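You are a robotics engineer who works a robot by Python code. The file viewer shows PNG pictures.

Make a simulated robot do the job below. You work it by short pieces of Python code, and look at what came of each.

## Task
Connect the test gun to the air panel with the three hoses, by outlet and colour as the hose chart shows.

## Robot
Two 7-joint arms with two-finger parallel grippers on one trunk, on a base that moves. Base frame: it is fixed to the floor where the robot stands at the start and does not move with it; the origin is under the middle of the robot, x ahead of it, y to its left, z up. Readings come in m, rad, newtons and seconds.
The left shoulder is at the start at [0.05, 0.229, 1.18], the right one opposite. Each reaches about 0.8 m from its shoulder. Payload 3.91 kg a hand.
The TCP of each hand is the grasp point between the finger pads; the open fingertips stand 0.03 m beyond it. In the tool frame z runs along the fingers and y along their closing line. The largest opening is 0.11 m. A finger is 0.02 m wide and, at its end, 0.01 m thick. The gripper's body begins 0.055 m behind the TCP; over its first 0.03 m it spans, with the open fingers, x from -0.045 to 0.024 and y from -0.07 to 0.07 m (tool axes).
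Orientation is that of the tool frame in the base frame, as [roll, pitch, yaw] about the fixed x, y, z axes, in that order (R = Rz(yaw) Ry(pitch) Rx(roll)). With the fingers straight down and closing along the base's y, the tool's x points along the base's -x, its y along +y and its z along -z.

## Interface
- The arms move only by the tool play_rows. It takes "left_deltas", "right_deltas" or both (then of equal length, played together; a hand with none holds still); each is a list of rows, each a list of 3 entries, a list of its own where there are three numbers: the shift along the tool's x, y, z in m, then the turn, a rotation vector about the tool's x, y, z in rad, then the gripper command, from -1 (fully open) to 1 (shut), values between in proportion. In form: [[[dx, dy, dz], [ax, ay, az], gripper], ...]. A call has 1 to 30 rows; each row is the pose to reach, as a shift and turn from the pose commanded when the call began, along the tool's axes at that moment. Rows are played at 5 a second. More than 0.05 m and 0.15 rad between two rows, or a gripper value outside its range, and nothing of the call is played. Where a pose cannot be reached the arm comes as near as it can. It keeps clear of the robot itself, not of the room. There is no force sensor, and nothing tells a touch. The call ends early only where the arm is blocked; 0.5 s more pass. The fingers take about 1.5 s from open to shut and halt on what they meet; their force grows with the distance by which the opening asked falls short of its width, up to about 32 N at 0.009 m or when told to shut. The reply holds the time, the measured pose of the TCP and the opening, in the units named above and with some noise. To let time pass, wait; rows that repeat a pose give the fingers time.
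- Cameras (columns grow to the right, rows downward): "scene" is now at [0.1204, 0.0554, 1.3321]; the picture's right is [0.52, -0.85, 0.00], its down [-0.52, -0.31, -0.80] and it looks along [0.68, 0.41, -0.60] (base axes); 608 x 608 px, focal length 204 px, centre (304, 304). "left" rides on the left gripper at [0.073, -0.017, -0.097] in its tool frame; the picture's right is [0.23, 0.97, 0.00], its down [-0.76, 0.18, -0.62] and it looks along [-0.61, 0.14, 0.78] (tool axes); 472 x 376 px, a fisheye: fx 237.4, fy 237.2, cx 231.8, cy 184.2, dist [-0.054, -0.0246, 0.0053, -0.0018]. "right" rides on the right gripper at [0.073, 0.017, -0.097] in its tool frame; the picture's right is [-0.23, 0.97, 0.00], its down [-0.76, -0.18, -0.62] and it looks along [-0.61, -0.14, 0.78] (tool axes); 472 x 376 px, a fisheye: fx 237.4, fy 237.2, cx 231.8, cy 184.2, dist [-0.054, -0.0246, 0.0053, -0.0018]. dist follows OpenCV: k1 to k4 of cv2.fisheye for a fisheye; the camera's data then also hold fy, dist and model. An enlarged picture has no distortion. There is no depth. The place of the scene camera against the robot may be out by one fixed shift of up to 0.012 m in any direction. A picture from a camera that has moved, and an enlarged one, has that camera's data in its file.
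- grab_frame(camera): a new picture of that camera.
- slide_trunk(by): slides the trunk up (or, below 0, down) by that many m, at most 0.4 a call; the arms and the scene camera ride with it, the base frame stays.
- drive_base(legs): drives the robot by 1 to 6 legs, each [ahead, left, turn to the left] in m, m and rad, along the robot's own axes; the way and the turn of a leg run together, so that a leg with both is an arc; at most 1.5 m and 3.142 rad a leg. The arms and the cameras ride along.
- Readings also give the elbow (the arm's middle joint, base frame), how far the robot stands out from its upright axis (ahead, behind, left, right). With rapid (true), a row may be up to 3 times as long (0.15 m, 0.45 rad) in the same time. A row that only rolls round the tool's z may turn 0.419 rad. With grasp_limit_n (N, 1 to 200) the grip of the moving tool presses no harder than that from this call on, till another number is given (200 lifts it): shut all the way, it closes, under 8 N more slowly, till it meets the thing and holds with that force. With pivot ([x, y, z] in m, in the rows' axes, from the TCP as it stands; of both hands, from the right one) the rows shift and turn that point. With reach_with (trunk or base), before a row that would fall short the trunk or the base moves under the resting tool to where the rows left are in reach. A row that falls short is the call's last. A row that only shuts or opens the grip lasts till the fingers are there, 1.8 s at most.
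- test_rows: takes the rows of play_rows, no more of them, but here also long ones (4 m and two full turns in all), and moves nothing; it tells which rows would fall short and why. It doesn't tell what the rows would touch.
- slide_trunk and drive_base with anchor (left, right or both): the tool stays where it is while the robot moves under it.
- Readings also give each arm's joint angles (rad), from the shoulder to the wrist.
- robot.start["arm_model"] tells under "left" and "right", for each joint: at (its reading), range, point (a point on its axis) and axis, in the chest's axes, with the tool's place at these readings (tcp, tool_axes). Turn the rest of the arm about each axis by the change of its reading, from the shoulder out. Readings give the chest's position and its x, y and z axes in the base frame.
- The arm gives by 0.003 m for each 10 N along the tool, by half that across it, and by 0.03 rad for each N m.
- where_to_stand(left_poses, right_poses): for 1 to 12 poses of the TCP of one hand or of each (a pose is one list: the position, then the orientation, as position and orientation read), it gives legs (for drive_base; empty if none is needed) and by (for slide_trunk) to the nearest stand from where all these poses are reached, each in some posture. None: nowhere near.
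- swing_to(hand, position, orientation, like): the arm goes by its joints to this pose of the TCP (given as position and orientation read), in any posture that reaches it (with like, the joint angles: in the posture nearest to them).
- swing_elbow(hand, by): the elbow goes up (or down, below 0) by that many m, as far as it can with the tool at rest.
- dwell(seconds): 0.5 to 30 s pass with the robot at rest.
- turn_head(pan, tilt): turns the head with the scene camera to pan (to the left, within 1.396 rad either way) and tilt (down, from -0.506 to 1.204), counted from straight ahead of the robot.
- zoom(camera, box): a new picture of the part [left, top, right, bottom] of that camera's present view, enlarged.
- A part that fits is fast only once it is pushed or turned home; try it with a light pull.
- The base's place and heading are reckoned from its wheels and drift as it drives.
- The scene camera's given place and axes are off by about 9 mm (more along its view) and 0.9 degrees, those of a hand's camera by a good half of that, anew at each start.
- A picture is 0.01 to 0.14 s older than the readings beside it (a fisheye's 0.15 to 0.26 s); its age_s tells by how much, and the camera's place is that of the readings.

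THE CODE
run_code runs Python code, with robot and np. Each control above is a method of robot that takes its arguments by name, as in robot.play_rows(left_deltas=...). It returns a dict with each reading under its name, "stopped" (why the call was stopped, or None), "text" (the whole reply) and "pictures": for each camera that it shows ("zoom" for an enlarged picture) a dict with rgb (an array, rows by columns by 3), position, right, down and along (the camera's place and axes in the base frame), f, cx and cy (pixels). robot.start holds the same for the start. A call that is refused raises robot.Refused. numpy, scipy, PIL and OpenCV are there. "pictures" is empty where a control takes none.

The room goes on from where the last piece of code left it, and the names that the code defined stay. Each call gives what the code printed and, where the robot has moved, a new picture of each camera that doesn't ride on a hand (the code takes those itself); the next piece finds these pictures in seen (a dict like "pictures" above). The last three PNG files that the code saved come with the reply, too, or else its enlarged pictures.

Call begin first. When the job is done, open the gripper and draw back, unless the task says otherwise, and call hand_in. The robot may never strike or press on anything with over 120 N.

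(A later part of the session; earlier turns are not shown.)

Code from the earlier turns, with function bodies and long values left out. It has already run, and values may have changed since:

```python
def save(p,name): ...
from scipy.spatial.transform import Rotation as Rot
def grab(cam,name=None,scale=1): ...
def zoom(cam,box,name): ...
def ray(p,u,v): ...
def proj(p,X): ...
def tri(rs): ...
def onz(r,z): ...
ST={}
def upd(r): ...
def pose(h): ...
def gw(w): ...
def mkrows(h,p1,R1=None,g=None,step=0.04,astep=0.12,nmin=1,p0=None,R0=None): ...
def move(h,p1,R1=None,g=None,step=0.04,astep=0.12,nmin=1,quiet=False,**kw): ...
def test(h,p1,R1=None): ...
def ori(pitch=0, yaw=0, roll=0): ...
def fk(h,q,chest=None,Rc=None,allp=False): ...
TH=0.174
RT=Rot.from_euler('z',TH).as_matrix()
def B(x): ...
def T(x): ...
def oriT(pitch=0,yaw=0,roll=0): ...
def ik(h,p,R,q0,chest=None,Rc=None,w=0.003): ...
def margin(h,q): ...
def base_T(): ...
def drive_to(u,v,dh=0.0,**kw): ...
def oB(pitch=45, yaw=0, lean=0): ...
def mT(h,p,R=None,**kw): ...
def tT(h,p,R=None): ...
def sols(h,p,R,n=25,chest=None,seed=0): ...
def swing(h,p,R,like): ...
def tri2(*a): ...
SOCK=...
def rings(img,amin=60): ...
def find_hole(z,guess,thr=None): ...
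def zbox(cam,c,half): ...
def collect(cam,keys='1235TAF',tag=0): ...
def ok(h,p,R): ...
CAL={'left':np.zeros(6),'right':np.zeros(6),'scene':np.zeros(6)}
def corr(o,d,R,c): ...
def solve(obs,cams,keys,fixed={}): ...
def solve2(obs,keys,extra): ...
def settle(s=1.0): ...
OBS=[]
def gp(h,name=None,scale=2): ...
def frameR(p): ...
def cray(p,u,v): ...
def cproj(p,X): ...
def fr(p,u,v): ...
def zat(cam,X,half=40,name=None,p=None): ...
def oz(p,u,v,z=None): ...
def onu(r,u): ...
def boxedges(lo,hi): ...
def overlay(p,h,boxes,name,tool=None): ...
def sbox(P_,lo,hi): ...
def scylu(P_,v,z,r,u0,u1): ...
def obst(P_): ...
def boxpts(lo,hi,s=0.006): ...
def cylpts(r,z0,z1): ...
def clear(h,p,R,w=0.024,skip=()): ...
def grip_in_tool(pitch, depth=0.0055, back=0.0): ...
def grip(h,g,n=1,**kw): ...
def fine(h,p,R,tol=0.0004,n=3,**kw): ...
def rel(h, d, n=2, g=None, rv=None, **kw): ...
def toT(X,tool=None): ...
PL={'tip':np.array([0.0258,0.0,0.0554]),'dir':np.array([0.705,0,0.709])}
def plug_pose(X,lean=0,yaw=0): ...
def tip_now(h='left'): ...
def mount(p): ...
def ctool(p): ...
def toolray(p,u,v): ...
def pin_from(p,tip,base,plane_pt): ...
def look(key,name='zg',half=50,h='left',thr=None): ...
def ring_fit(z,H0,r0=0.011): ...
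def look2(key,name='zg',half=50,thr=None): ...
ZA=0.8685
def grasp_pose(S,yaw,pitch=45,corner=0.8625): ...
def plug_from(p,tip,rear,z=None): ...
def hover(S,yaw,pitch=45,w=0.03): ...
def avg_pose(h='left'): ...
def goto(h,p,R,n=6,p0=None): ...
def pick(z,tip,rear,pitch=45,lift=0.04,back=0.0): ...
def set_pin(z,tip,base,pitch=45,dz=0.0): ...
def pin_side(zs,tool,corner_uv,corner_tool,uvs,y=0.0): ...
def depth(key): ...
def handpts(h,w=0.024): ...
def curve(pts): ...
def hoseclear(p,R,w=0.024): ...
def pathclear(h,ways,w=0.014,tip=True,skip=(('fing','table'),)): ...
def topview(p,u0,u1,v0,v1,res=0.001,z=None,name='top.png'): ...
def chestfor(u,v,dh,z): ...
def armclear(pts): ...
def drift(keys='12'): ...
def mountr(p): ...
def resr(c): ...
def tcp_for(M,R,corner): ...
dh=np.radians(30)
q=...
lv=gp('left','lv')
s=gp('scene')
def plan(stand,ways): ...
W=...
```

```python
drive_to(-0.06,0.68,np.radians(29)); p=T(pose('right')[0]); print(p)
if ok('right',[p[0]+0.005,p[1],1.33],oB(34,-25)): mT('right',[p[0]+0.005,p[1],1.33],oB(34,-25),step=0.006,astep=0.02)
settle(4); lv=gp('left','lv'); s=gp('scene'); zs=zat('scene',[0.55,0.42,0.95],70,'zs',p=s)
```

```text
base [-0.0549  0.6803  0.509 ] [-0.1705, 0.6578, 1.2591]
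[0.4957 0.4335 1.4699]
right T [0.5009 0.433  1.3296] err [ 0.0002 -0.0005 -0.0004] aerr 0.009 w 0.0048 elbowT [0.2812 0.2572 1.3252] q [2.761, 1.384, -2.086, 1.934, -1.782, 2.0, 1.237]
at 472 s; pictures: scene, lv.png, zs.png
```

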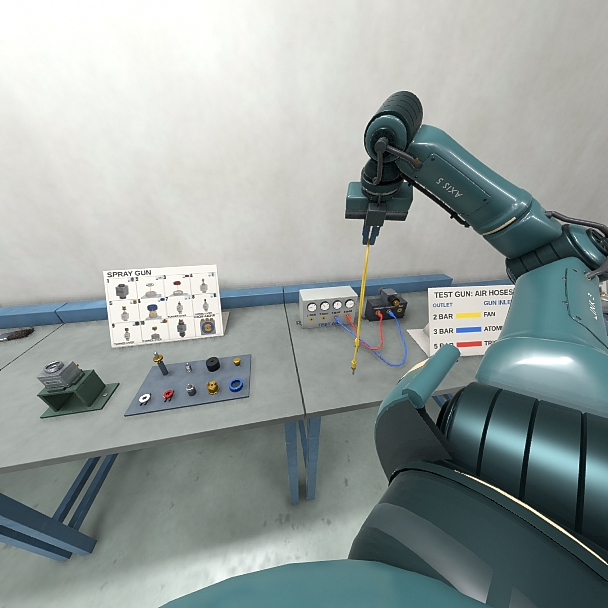

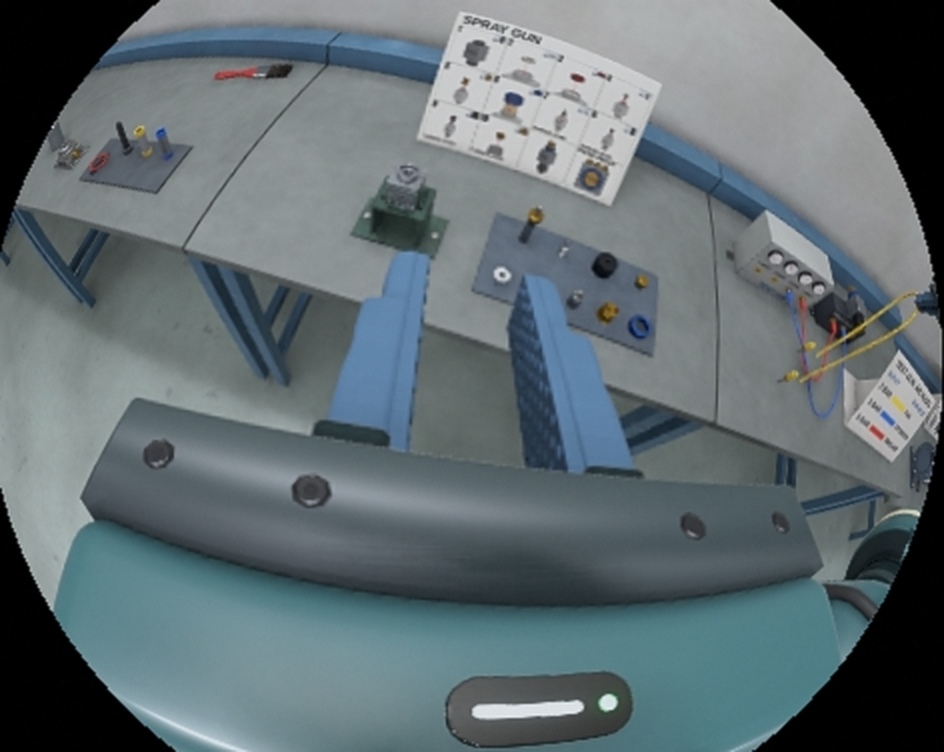

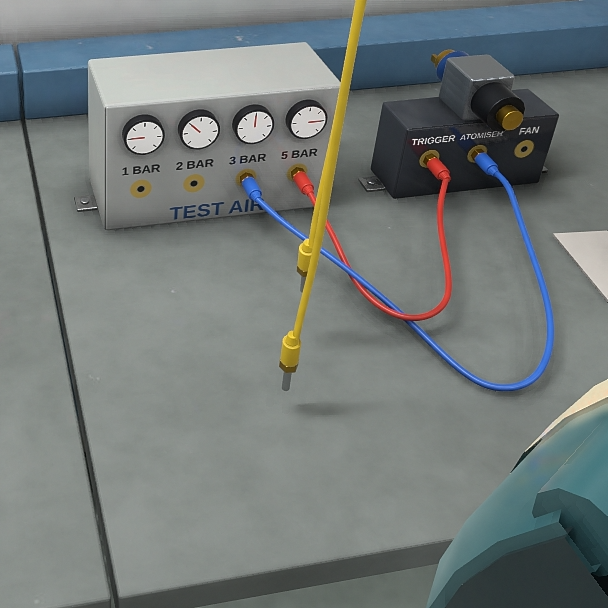

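```python
print(tri([cray(zs,290,350),fr(lv,793,376)]),tri([cray(zs,305,258),fr(lv,810,346)]))
print(tri([cray(zs,286,388),fr(lv,780,380)]))
for p,a in [([0.498,0.425,1.30],32),([0.515,0.455,1.265],30),([0.545,0.505,1.21],26)]:
    if not ok('right',p,oB(a,-25)): break
    mT('right',p,oB(a,-25),step=0.004,astep=0.02)
settle(1.5); s=gp('scene'); zs=zat('scene',[0.58,0.45,0.95],80,'zs',p=s); rv=gp('right','rv')
```

```text
(array([0.5171, 0.4426, 0.9419]), [0.0025, 0.0025]) (array([0.5845, 0.4078, 0.9723]), [0.0047, 0.0047])
(array([0.5256, 0.4375, 0.8943]), [0.0045, 0.0045])
right T [0.4967 0.4279 1.3007] err [-0.0013  0.0029  0.0007] aerr 0.002 w 0.0048 elbowT [0.2764 0.2521 1.3034] q [2.73, 1.459, -2.089, 1.983, -1.799, 1.998, 1.25]
right T [0.5163 0.4535 1.265 ] err [ 0.0013 -0.0015  0.    ] aerr 0.008 w 0.0048 elbowT [0.2854 0.2553 1.3134] q [2.616, 1.414, -2.126, 1.967, -1.78, 1.874, 1.335]
right T [0.5462 0.5051 1.2089] err [ 0.0012  0.0001 -0.0011] aerr 0.010 w 0.0048 elbowT [0.3118 0.2899 1.3373] q [2.41, 1.262, -2.168, 1.894, -1.749, 1.669, 1.471]
at 488 s; pictures: scene, zs.png, rv.png
```

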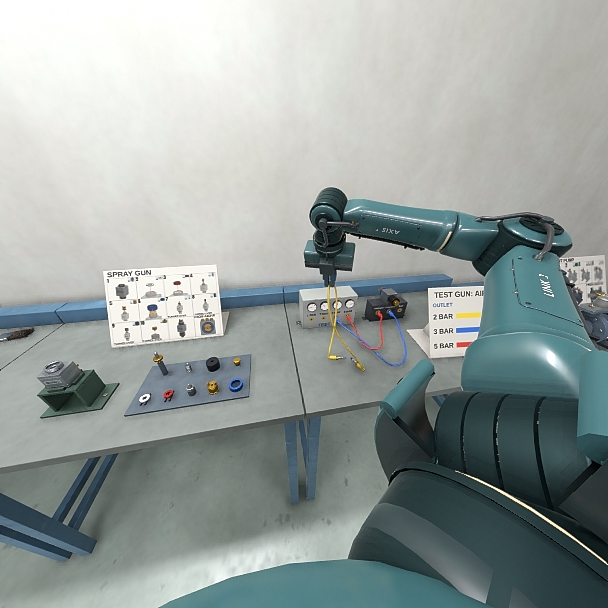

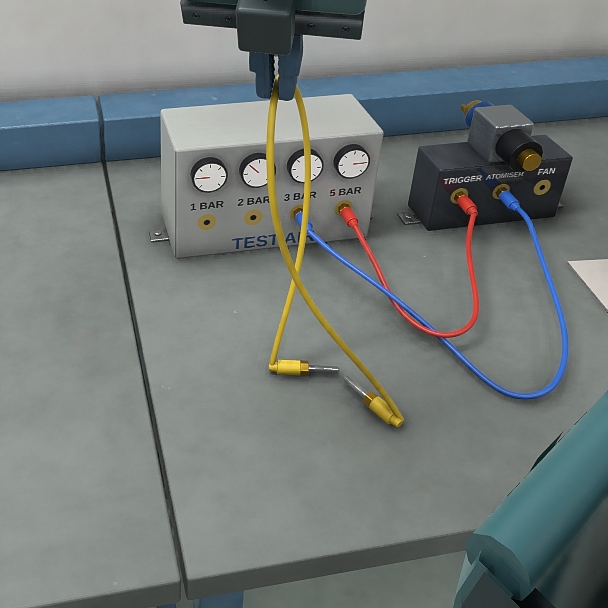

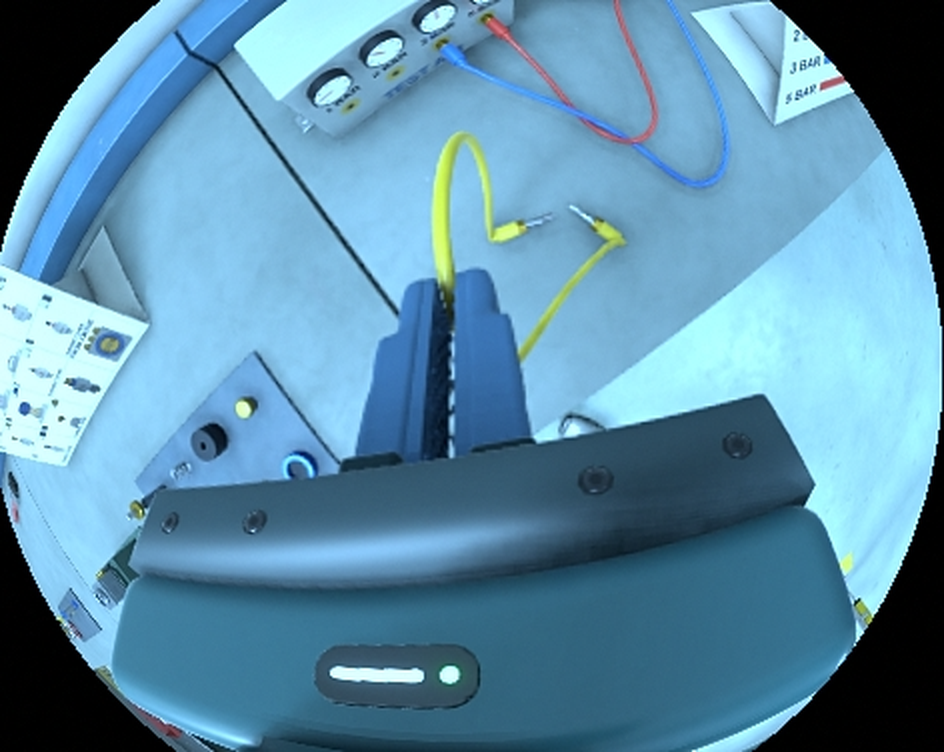

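```python
mT('right',[0.60,0.585,1.15],oB(24,-25),step=0.005,astep=0.02)
r=upd(robot.slide_trunk(by=-0.09,anchor='right')); print(T(pose('right')[0]),ST['chest position'])
if ok('right',[0.665,0.675,1.04],oB(26,-25)): mT('right',[0.665,0.675,1.04],oB(26,-25),step=0.005,astep=0.02)
upd(robot.turn_head(pan=-0.6,tilt=0.65))
settle(1.5); s=gp('scene'); zs=zat('scene',[0.62,0.55,0.92],85,'zs',p=s); rv=gp('right','rv')
```

```text
right T [0.5982 0.5832 1.1503] err [-0.0018 -0.0018  0.0003] aerr 0.006 w 0.0048 elbowT [0.3645 0.3623 1.3503] q [2.131, 0.979, -2.145, 1.632, -1.693, 1.438, 1.539]
[0.5984 0.5829 1.1515] [-0.1714, 0.6599, 1.1712]
right T [0.6659 0.6755 1.0402] err [0.0009 0.0005 0.0002] aerr 0.005 w 0.0048 elbowT [0.4015 0.4831 1.2507] q [1.913, 0.611, -2.089, 1.143, -1.635, 1.344, 1.461]
at 505 s; pictures: scene, zs.png, rv.png
```

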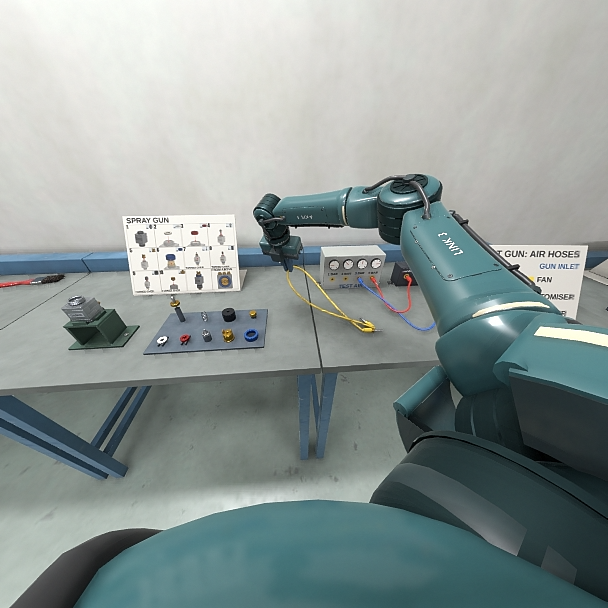

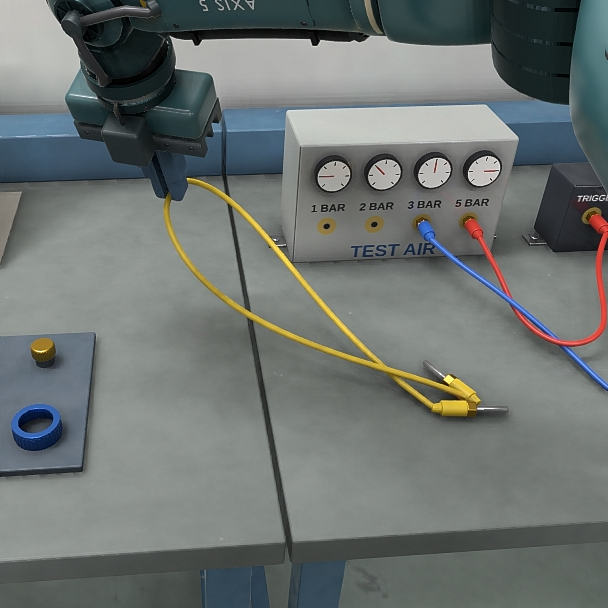

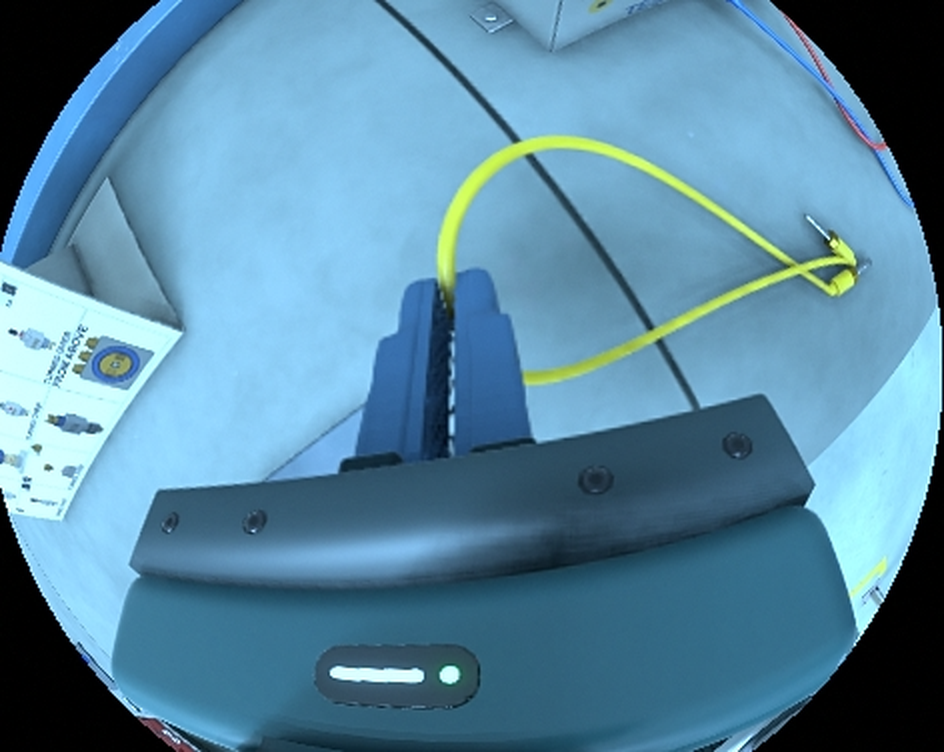

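```python
for p,a,y in [([0.705,0.735,0.98],30,-15),([0.715,0.745,0.93],32,-12)]:
    if not ok('right',p,oB(a,y)): break
    mT('right',p,oB(a,y),step=0.004,astep=0.02)
settle(1.5); s=gp('scene'); zs=zat('scene',[0.62,0.58,0.90],85,'zs',p=s); zs2=zat('scene',[0.54,0.45,0.87],30,'zs2',p=s)
```

```text
right T [0.7066 0.7359 0.9778] err [ 0.0016  0.0009 -0.0022] aerr 0.003 w 0.0048 elbowT [0.4028 0.5472 1.2029] q [1.71, 0.403, -2.068, 0.824, -1.684, 1.148, 1.278]
right T [0.7135 0.7441 0.9306] err [-0.0015 -0.0009  0.0006] aerr 0.009 w 0.0048 elbowT [0.4056 0.5662 1.1713] q [1.607, 0.353, -2.077, 0.728, -1.721, 1.044, 1.257]
at 515 s; pictures: scene, zs.png, zs2.png
```

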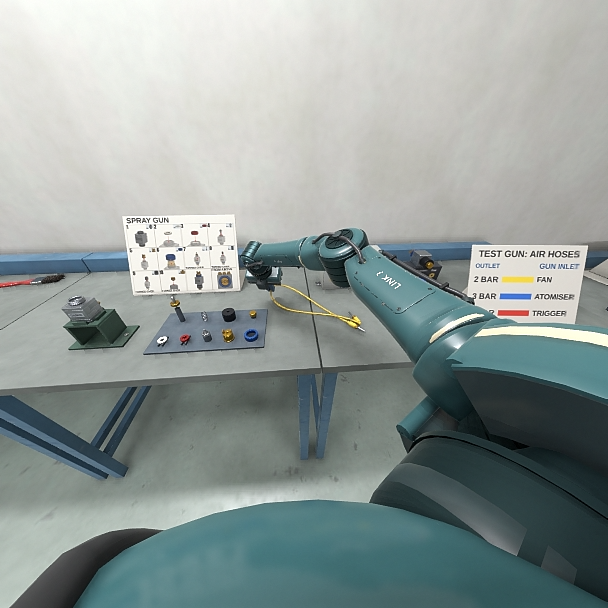

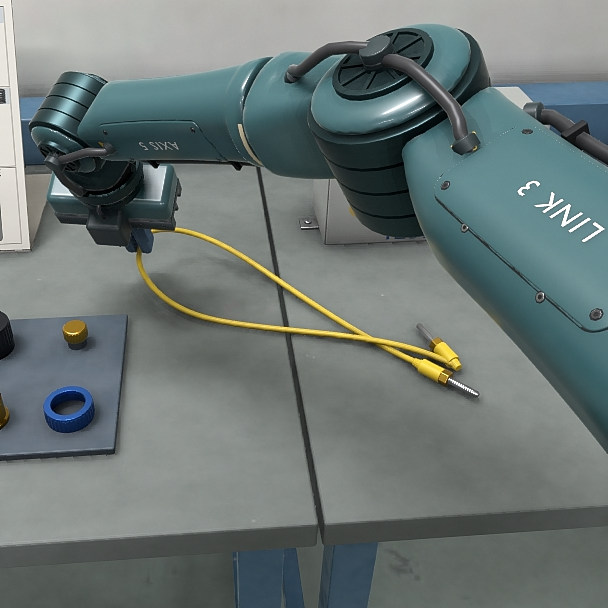

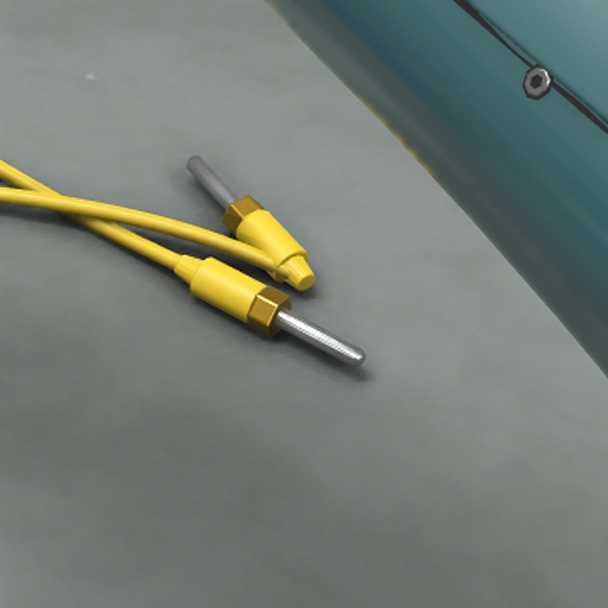

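```python
Rr=oB(32,-12); pr=np.array([0.715,0.745,0.0]); pr[2]=0.8635-(RT.T@Rr@np.array([-0.01,0,0.03]))[2]; print(pr)
if ok('right',pr,Rr):
    mT('right',pr,Rr,step=0.003); settle(0.5)
    grip('right',gw(0.03)); settle(1.0)
    mT('right',pr+[-0.02,0,0.08],Rr,step=0.01)
    if ok('right',[0.62,0.62,1.15],oB(40,-15)): mT('right',[0.62,0.62,1.15],oB(40,-15))
    settle(1); rv=gp('right','rv'); topview(rv,0.35,0.95,0.2,0.95,0.0008,0.864)
```

```text
[0.715  0.745  0.8942]
right T [0.7162 0.7455 0.8956] err [0.0012 0.0005 0.0014] aerr 0.005 w 0.0048 elbowT [0.4023 0.5799 1.1491] q [1.527, 0.318, -2.073, 0.649, -1.731, 0.974, 1.244]
right width 0.0297
right T [0.6936 0.7445 0.9757] err [-0.0014 -0.0005  0.0015] aerr 0.007 w 0.0297 elbowT [0.4029 0.5437 1.2107] q [1.768, 0.414, -2.161, 0.949, -1.689, 1.094, 1.354]
right T [0.6204 0.6174 1.1494] err [ 0.0004 -0.0026 -0.0006] aerr 0.004 w 0.0297 elbowT [0.357  0.3839 1.2921] q [2.251, 0.883, -2.117, 1.632, -1.852, 1.45, 1.442]
at 526 s; pictures: scene, rv.png, top.png
```

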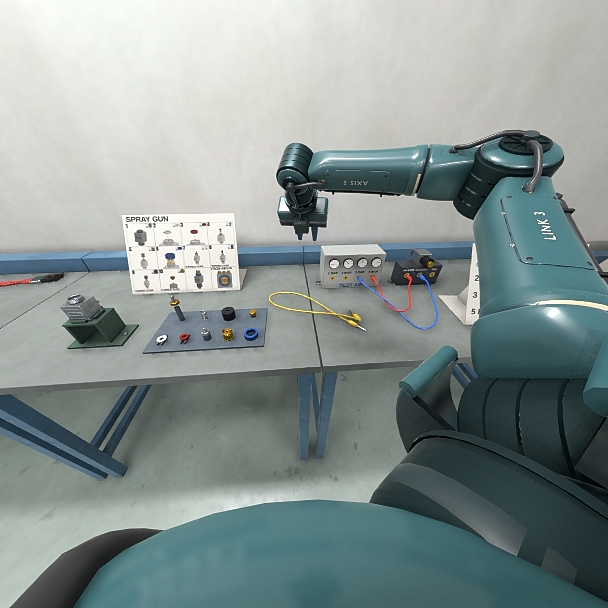

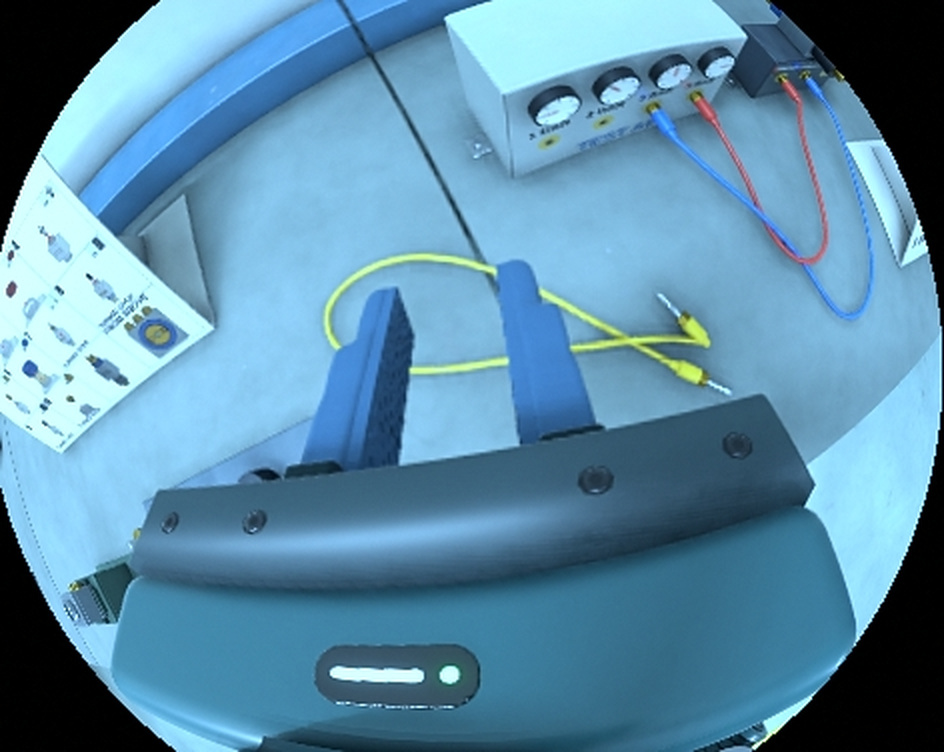

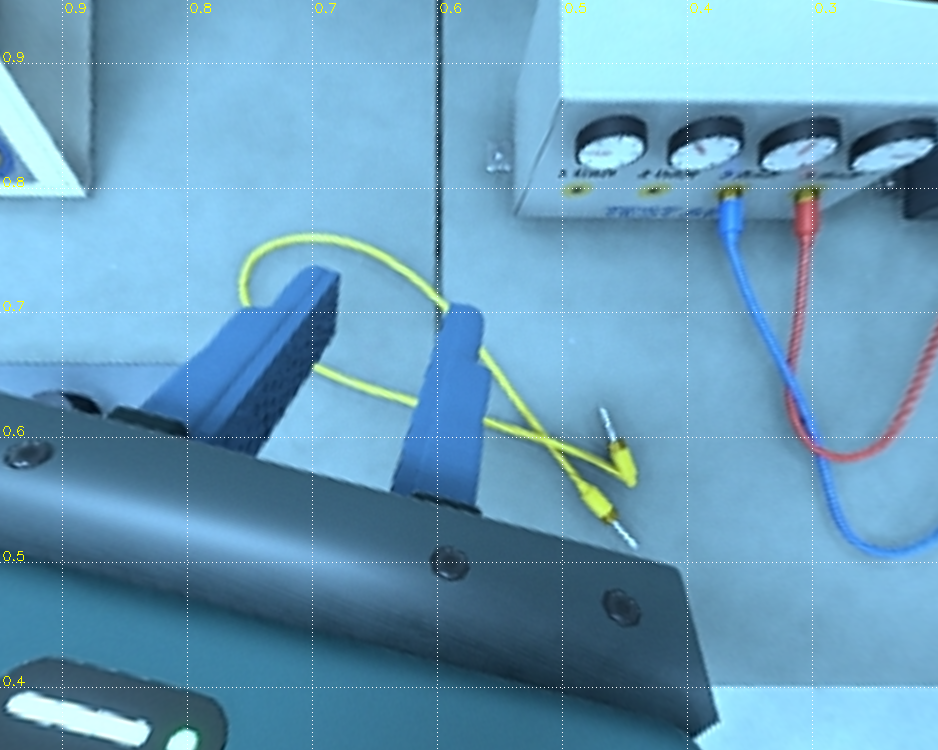

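```python
def robT(a,l,z):
    u,v,h=base_T(); return np.array([u+a*np.cos(h)-l*np.sin(h),v+a*np.sin(h)+l*np.cos(h),z])
pr=robT(0.46,-0.30,1.27); print(pr)
if ok('right',pr,oB(35,10)): mT('right',pr,oB(35,10))
PL['dir']=np.array([np.cos(np.radians(40)),0,np.sin(np.radians(40))]); g,fw=grip_in_tool(40,0.006); PL['tip']=g+fw*0.0465
pg,Rg=grasp_pose([0.552,0.475],-137,40)
W=[(pg,Rg),plug_pose([0.55,0.35,0.97],0,-90),plug_pose([0.68,0.17,0.96],20,-45),plug_pose([0.74,0.09,0.92],45,-10),plug_pose(SOCK['F']+[-0.01,0,0],48),plug_pose(SOCK['F']+[0.028,0,0],48)]
for stand in [(0.13,0.2,0,1.18),(0.13,0.15,0,1.18),(0.13,0.15,-10,1.18),(0.13,0.12,0,1.24)]:
    ch,Rc=chestfor(*stand); q=np.array([1.6,0.9,-1.9,1.6,-0.7,1.3,-1.6]); print(stand)
    for p,R in W:
        q,e=ik('left',B(p),R,q,ch,Rc); pts=fk('left',q,ch,Rc,True)[2]; print('  ',q.round(2),'%.4f'%e,T(pts[3]).round(2),armclear(pts))
```

```text
[0.4928 0.6424 1.27  ]
right T [0.4949 0.6469 1.2682] err [ 0.0021  0.0045 -0.0018] aerr 0.004 w 0.0297 elbowT [0.3186 0.353  1.3249] q [2.539, 0.935, -1.925, 1.826, -1.487, 1.616, 1.122]
(0.13, 0.2, 0, 1.18)
   [ 1.51  0.88 -1.95  1.3  -0.86  1.49 -2.15] 0.0000 [0.39 0.66 1.16] {'chart': 422, 'nozzle': 376, 'table': 121}
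   [ 1.75  1.18 -1.92  1.91 -0.94  0.97 -1.11] 0.0001 [0.31 0.71 1.2 ] {'chart': 401, 'nozzle': 403, 'table': 223}
   [ 2.03  0.39 -2.41  1.73 -0.5   0.19 -0.25] 0.0001 [0.45 0.53 1.3 ] {'chart': 203, 'nozzle': 226, 'table': 203}
   [ 1.79  0.11 -2.35  1.54 -0.07 -0.31  0.03] 0.0000 [0.49 0.45 1.23] {'chart': 96, 'nozzle': 142, 'table': 124}
   [ 1.74 -0.01 -2.36  1.41  0.07 -0.43  0.07] 0.0000 [0.49 0.41 1.22] {'chart': 59, 'nozzle': 117, 'table': 107}
   [ 1.69 -0.04 -2.37  1.22  0.07 -0.29  0.07] 0.0000 [0.49 0.4  1.2 ] {'chart': 59, 'nozzle': 84, 'table': 107}
(0.13, 0.15, 0, 1.18)
   [ 1.51  0.93 -1.96  1.2  -0.87  1.57 -2.27] 0.0001 [0.38 0.62 1.16] {'chart': 422, 'nozzle': 376, 'table': 121}
   [ 1.74  1.27 -1.9   1.84 -0.9   1.08 -1.24] 0.0001 [0.29 0.67 1.19] {'chart': 401, 'nozzle': 403, 'table': 223}
   [ 2.02  0.55 -2.4   1.76 -0.58  0.26 -0.29] 0.0001 [0.43 0.53 1.28] {'chart': 203, 'nozzle': 226, 'table': 203}
   [ 1.78  0.27 -2.34  1.63 -0.15 -0.29 -0.  ] 0.0000 [0.48 0.45 1.23] {'chart': 96, 'nozzle': 142, 'table': 124}
   [ 1.73  0.15 -2.34  1.51 -0.02 -0.42  0.04] 0.0000 [0.49 0.41 1.22] {'chart': 59, 'nozzle': 117, 'table': 107}
   [ 1.69  0.12 -2.33  1.33 -0.03 -0.29  0.05] 0.0000 [0.49 0.4  1.2 ] {'chart': 59, 'nozzle': 84, 'table': 107}
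(0.13, 0.15, -10, 1.18)
   [ 1.53  1.23 -1.99  1.38 -0.9   1.52 -2.24] 0.0000 [0.39 0.63 1.17] {'chart': 422, 'nozzle': 376, 'table': 121}
   [ 1.69  1.59 -1.82  1.97 -0.97  1.13 -1.21] 0.0001 [0.29 0.67 1.18] {'chart': 401, 'nozzle': 403, 'table': 223}
   [ 1.62  1.03 -1.83  1.93 -1.51  0.6   0.35] 0.0002 [0.44 0.59 1.18] {'chart': 203, 'nozzle': 226, 'table': 203}
   [ 0.98  0.7  -1.26  1.8  -2.48  0.66  1.56] 0.0002 [0.46 0.51 1.05] {'chart': 96, 'nozzle': 141, 'table': 124}
   [ 0.89  0.56 -1.17  1.7  -2.72  0.74  1.75] 0.0000 [0.46 0.48 1.01] {'chart': 60, 'nozzle': 117, 'table': 99}
   [ 0.96  0.52 -1.2   1.54 -2.62  0.66  1.67] 0.0000 [0.47 0.46 1.03] {'chart': 59, 'nozzle': 84, 'table': 106}
(0.13, 0.12, 0, 1.24)
   [ 1.37  0.86 -1.98  0.98 -0.86  1.54 -2.45] 0.0001 [0.39 0.57 1.19] {'chart': 422, 'nozzle': 376, 'table': 122}
   [ 1.6   1.28 -1.92  1.74 -0.88  1.03 -1.43] 0.0001 [0.29 0.64 1.24] {'chart': 401, 'nozzle': 403, 'table': 223}
   [ 1.87  0.61 -2.41  1.71 -0.49  0.22 -0.53] 0.0001 [0.43 0.52 1.3 ] {'chart': 203, 'nozzle': 226, 'table': 203}
   [ 1.54  0.4  -2.2   1.56 -0.2  -0.26 -0.23] 0.0000 [0.47 0.45 1.22] {'chart': 96, 'nozzle': 142, 'table': 124}
   [ 1.47  0.29 -2.16  1.44 -0.12 -0.4  -0.18] 0.0000 [0.48 0.42 1.2 ] {'chart': 59, 'nozzle': 117, 'table': 107}
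   [ 1.45  0.24 -2.15  1.26 -0.11 -0.26 -0.17] 0.0000 [0.48 0.41 1.19] {'chart': 59, 'nozzle': 84, 'table': 107}
at 527 s; pictures: scene
```

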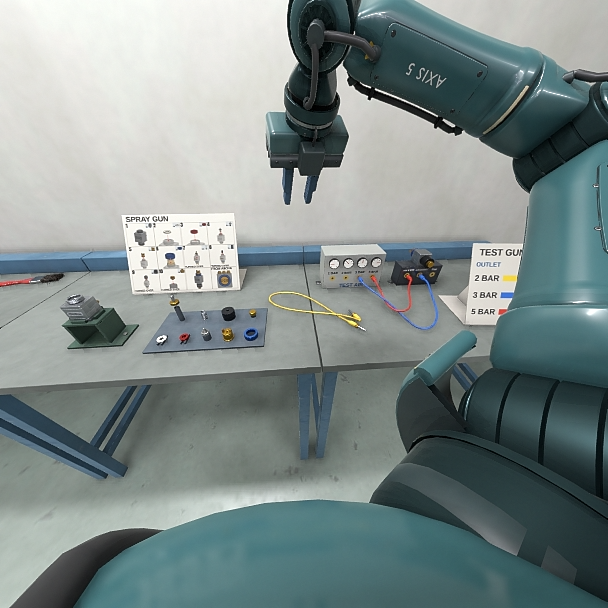

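```python
r=upd(robot.drive_base(legs=[[0,0,float(-base_T()[2])]])); print(base_T())
drive_to(-0.02,0.20); drive_to(0.13,0.195)
upd(robot.turn_head(pan=0.3,tilt=0.75)); settle(); print(T(pose('right')[0]),T(pose('left')[0]),ST['left_joint angles'])
OFF=np.zeros(3); drift('12F')
s=gp('scene'); zs=zat('scene',[0.6,0.45,0.87],85,'zs',p=s)
```

```text
(np.float64(-0.053649833275124806), np.float64(0.6755893319092239), 0.0050000000000000044)
base [-0.0201  0.1998  0.002 ] [-0.055, 0.1942, 1.168]
base [0.1258 0.1986 0.007 ] [0.091, 0.2152, 1.1676]
[ 0.5913 -0.0952  1.2684] [0.495  0.4968 1.3229] [2.213, 1.431, -1.201, 2.145, -1.379, 1.405, 0.503]
1 [0.7831 0.4946 0.9101] [ 3.6 -6.5  0. ]
2 [0.7833 0.44   0.9095] [ 3.8 -6.4  0. ]
F [0.7795 0.0732 0.9094] [ 0.  -6.4  0. ]
at 538 s; pictures: scene, zs.png
```

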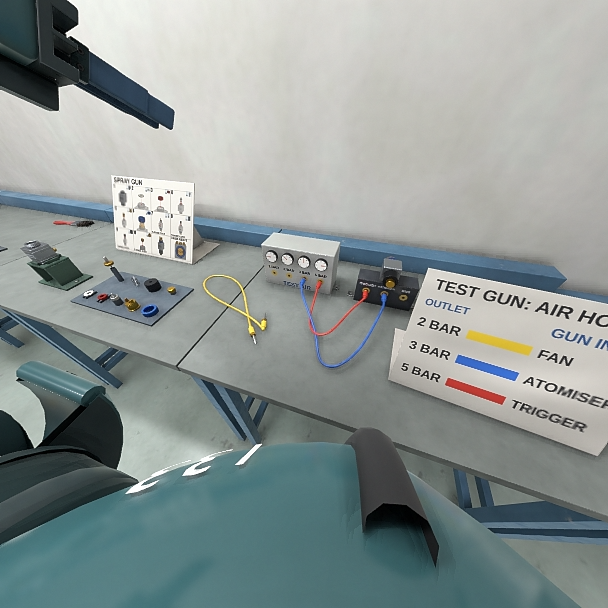

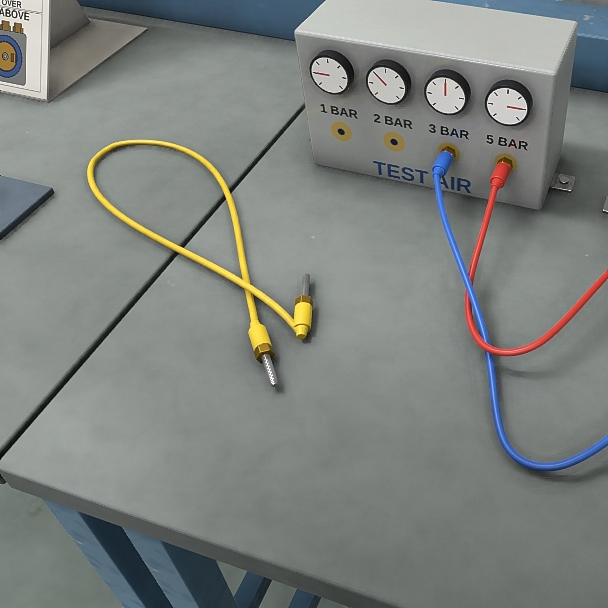

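```python
def sock_at_z(obs,k):
    out=[]
    for ob in obs:
        if ob['k']==k and ob['cam']=='scene':
            o,d=corr(ob['o'],ob['d'],ob['R'],CAL['scene']); out.append(onz((T(o),T(d)),0.910))
    return np.mean(out,0),np.std(out,0)
OLD=list(OBS); SOCK0={k:v.copy() for k,v in SOCK.items()}
OBS=[]
for k in SOCK: SOCK[k]=SOCK0[k]+[0.002,-0.0064,0]
for pan,tilt in [(0.0,0.65),(0.5,0.9),(-0.3,0.9),(0.3,0.75)]:
    upd(robot.turn_head(pan=pan,tilt=tilt)); settle(0.6); collect('scene','12F',tag=200)
A=np.array([sock_at_z(OLD,k)[0][:2] for k in '12F']); Bn=np.array([sock_at_z(OBS,k)[0][:2] for k in '12F']); print(A,Bn,[sock_at_z(OBS,k)[1] for k in '12F'])
a=A-A.mean(0); b=Bn-Bn.mean(0); dth=np.arctan2((a[:,0]*b[:,1]-a[:,1]*b[:,0]).sum(),(a*b).sum()); print('dth',dth)
TH+=dth; RT=Rot.from_euler('z',TH).as_matrix()
Bn=np.array([sock_at_z(OBS,k)[0][:2] for k in '12F']); OFF=np.r_[(Bn-A).mean(0),0]; print('OFF',OFF,Bn-A)
for k in SOCK: SOCK[k]=SOCK0[k]+OFF; SOCK[k][2]=0.9102
UF=0.7795+OFF[0]
s=gp('scene'); zs=zat('scene',[0.56,0.46,0.87],35,'zs',p=s)
```

```text
got ['1', '2', 'F']
got ['1', '2', 'F']
got ['1', '2', 'F']
got ['1', '2', 'F']
[[0.7787 0.501 ]
 [0.7789 0.4462]
 [0.7804 0.0798]] [[0.7833 0.4946]
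 [0.7828 0.4398]
 [0.7789 0.0733]] [array([0.0003, 0.0002, 0.    ]), array([0.0003, 0.0002, 0.    ]), array([0.0002, 0.0001, 0.    ])]
dth -0.014552845298707904
OFF [-0.0026  0.0049  0.    ] [[-0.0026  0.005 ]
 [-0.0026  0.005 ]
 [-0.0026  0.0049]]
at 546 s; pictures: scene, zs.png
```

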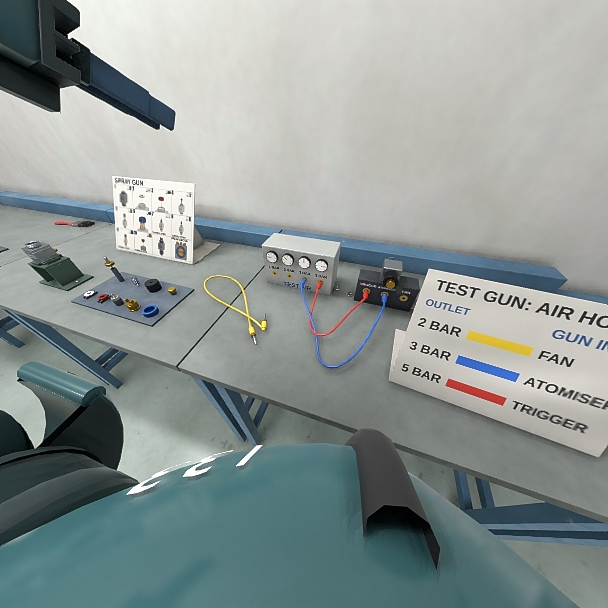

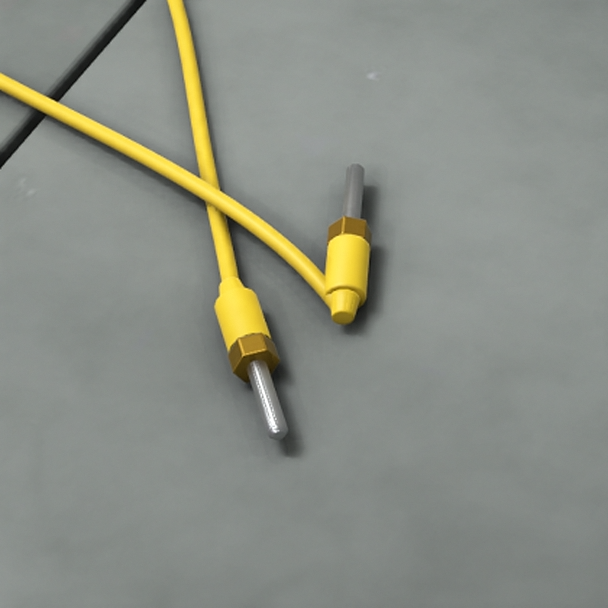

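```python
S,yaw=plug_from(zs,(280,438),(236,300))
if ok('left',[0.57,0.50,1.12],oB(45,-80)):
    mT('left',[0.57,0.50,1.12],oB(45,-80))
    r=upd(robot.swing_elbow(hand='left',by=0.06)); print(ST['left_joint angles'],T(ST['left_elbow']))
    zg=hover(S,yaw,40,0.025)
```

```text
tip [0.5124 0.4434 0.8685] rear [0.5568 0.4832 0.8685] len 0.0596 yaw -138.1 S [0.5485 0.4758 0.8685]
left T [0.571  0.499  1.1181] err [ 0.001  -0.001  -0.0019] aerr 0.002 w 0.0268 elbowT [0.2674 0.7209 1.1862] q [1.7, 1.288, -1.468, 1.679, -0.848, 1.361, -1.009]
[2.37, 1.215, -2.306, 1.677, -0.604, 1.215, -1.178] [0.2583 0.7167 1.2459]
[0.558  0.4842 0.8919] [(0.0015, 'fing', 'table'), (0.0528, 'body', 'table'), (0.0661, 'wrist', 'panel')]
left T [0.5576 0.484  0.921 ] err [-0.0003 -0.0002 -0.0009] aerr 0.004 w 0.0245 elbowT [0.3884 0.6514 1.1859] q [1.698, 0.831, -2.136, 1.307, -0.731, 1.511, -2.18]
at 555 s; pictures: scene, zg.png
```

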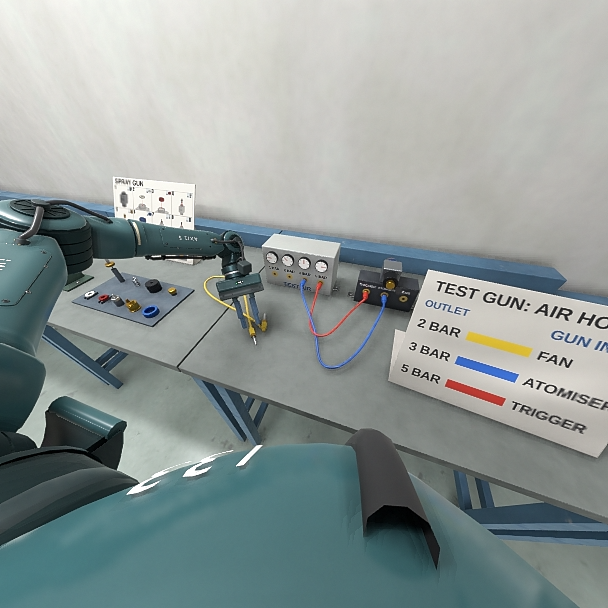

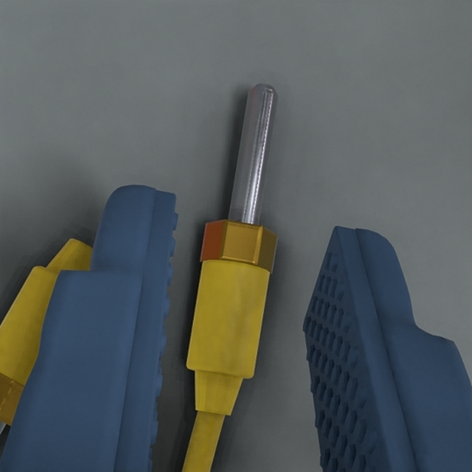

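```python
S,yaw=plug_from(zg,(264,84),(220,371)); n=np.array([-np.sin(np.radians(yaw)),np.cos(np.radians(yaw)),0])
dd=[(onz(cray(zg,*uv),ZA)-S)@n for uv in[(92,247),(72,238)]]+[(onz(cray(zs,*uv),0.866)-S)@n for uv in[(325,298),(300,270),(280,250),(255,228)]]; print(np.round(dd,4))
if min(dd[:4])>0.0215:
    zg,zs=pick(zg,(264,84),(220,371),40,0.03,0.002)
```

```text
tip [0.5111 0.4426 0.8685] rear [0.5549 0.4824 0.8685] len 0.0593 yaw -137.7 S [0.547  0.4752 0.8685]
[0.0289 0.033  0.0277 0.0233 0.0194 0.0141]
tip [0.5111 0.4426 0.8685] rear [0.5549 0.4824 0.8685] len 0.0593 yaw -137.7 S [0.547  0.4752 0.8685]
goto err mm [-2.07 -0.03 -0.49] aerr 0.0030
at grasp err mm [-0.75  0.1   1.28]
left width 0.0123
width 0.0123
at 566 s; pictures: scene, zg0.png, zg.png, zs.png
```

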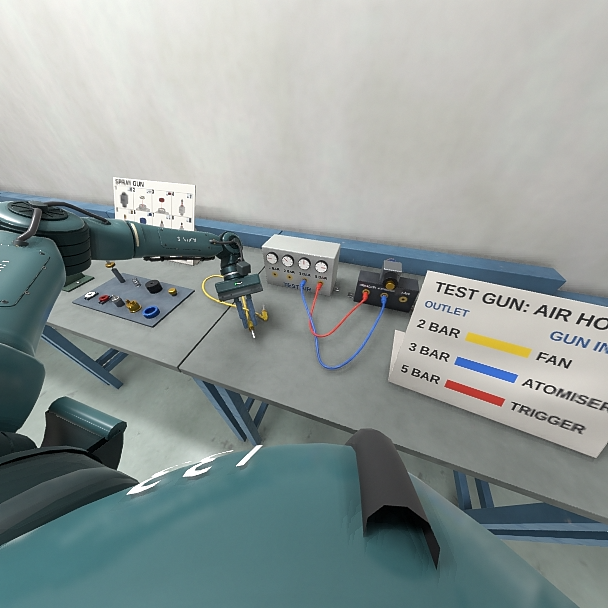

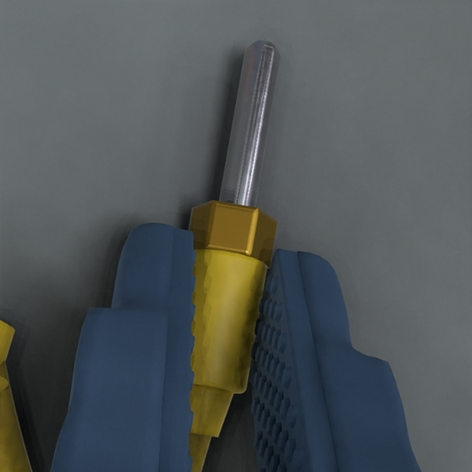

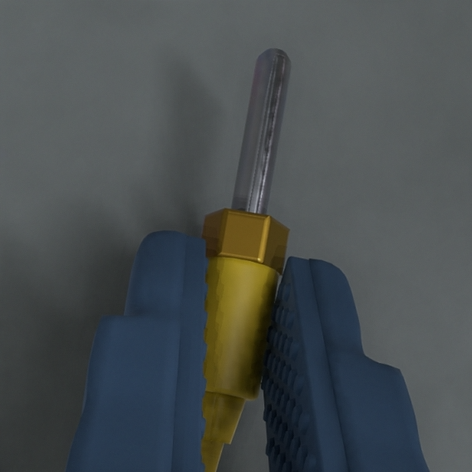

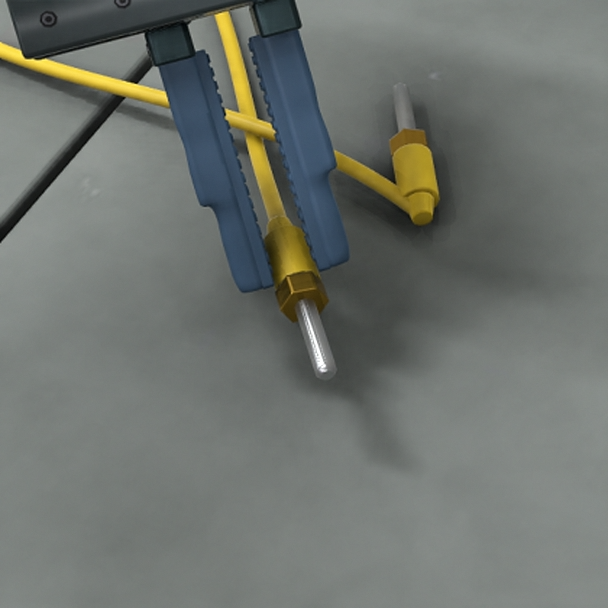

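```python
set_pin(zg,(273,67),(250,211),40,0.0)
ways=[plug_pose([0.49,0.38,0.905],0,-115),plug_pose([0.52,0.27,0.96],0,-92)]
if pathclear('left',ways)>0.02:
    for p,R in ways:
        if not ok('left',p,R): break
        mT('left',p,R,step=0.008,astep=0.05)
    settle(); X,d=tip_now(); zs=zat('scene',X-d*0.02,22,'zs'); zg=zat('left',X-d*0.02,60,'zg'); zo=zat('scene',[0.62,0.47,0.87],85,'zo')
```

```text
[array([ 0.0322, -0.0004,  0.0576]), array([ 0.0126, -0.0005,  0.0412])]
pin dir [0.766  0.001  0.6428] finger corner behind tip centre 0.03471159760832637
{'panel': (80, 'wrist'), 'table': (81, 'body'), 'gun': (249, 'body'), 'rail': (318, 'wrist'), 'nozzle': (254, 'fing'), 'chart': (203, 'fing'), 'chartback': (251, 'fing'), 'tip': (36, 'tip')}
left T [0.519  0.436  0.9294] err [ 0.0033 -0.      0.001 ] aerr 0.005 w 0.0123 elbowT [0.336  0.689  1.1978] q [1.796, 1.037, -2.178, 1.724, -0.74, 1.134, -1.723]
left T [0.5206 0.3299 0.9833] err [-0.0011 -0.0017 -0.0001] aerr 0.001 w 0.0123 elbowT [0.3505 0.6733 1.2334] q [1.96, 0.949, -2.19, 2.025, -0.873, 0.712, -1.007]
at 572 s; pictures: scene, zs.png, zg.png, zo.png
```

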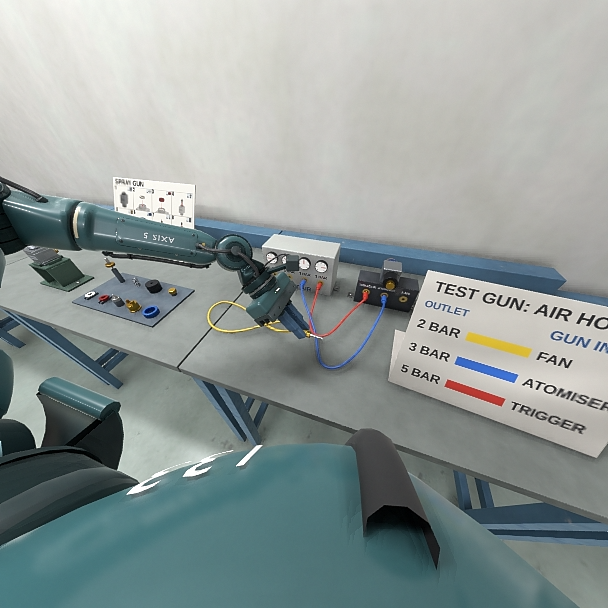

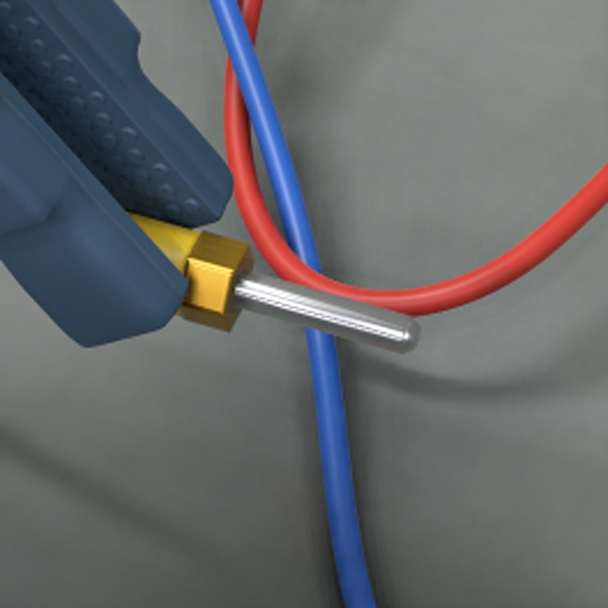

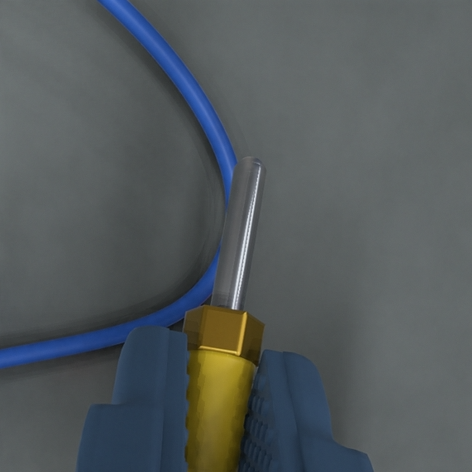

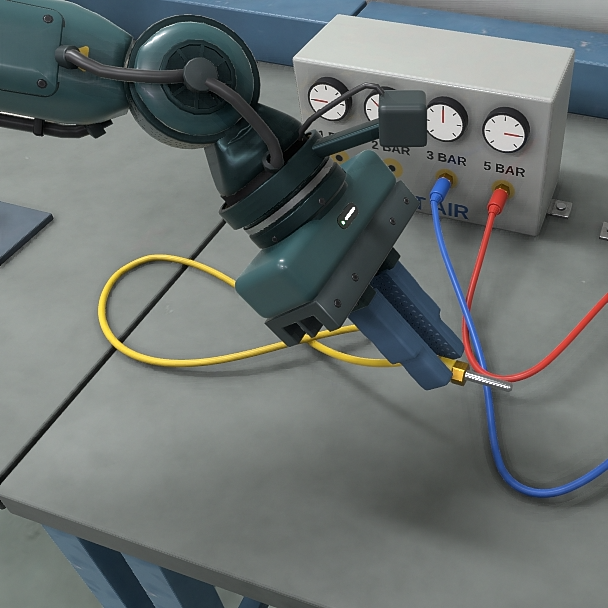

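```python
o=pin_side(zs,ctool(zg),(203,250),(0.0100,0.0,0.030),[(402,334),(240,289)],-0.0005)
nn=np.array([PL['dir'][2],0,-PL['dir'][0]]); print(PL['tip']@nn)
ways=[plug_pose([0.62,0.21,0.98],5,-65),plug_pose([0.69,0.18,0.98],20,-40)]
if pathclear('left',ways)>0.02:
    for p,R in ways:
        r=upd(robot.swing_elbow(hand='left',by=0.05))
        if not ok('left',p,R): break
        mT('left',p,R,step=0.008,astep=0.05)
    settle(); zo=zat('scene',[0.60,0.38,0.87],95,'zo')
```

```text
shift [-1.0449 -0.4841 -0.8405]
[ 0.0307 -0.0005  0.0567] n -0.02370955044343732
[ 0.0098 -0.0005  0.0398] n -0.024214217510144666
-0.023409209390434747
{'table': (144, 'body'), 'panel': (94, 'body'), 'chart': (103, 'fing'), 'gun': (106, 'fing'), 'chartback': (132, 'fing'), 'nozzle': (92, 'fing'), 'rail': (326, 'fing'), 'tip': (58, 'tip')}
left T [0.5927 0.2676 1.0035] err [-0.0027  0.001   0.0001] aerr 0.003 w 0.0123 elbowT [0.3993 0.591  1.3023] q [2.142, 0.578, -2.384, 1.901, -0.768, 0.353, -0.468]
left T [0.6472 0.2261 1.0022] err [-0.0004  0.0007  0.0001] aerr 0.009 w 0.0123 elbowT [0.4232 0.5135 1.3248] q [2.175, 0.3, -2.527, 1.735, 0.033, 0.164, -0.597]
at 583 s; pictures: scene, zo.png
```

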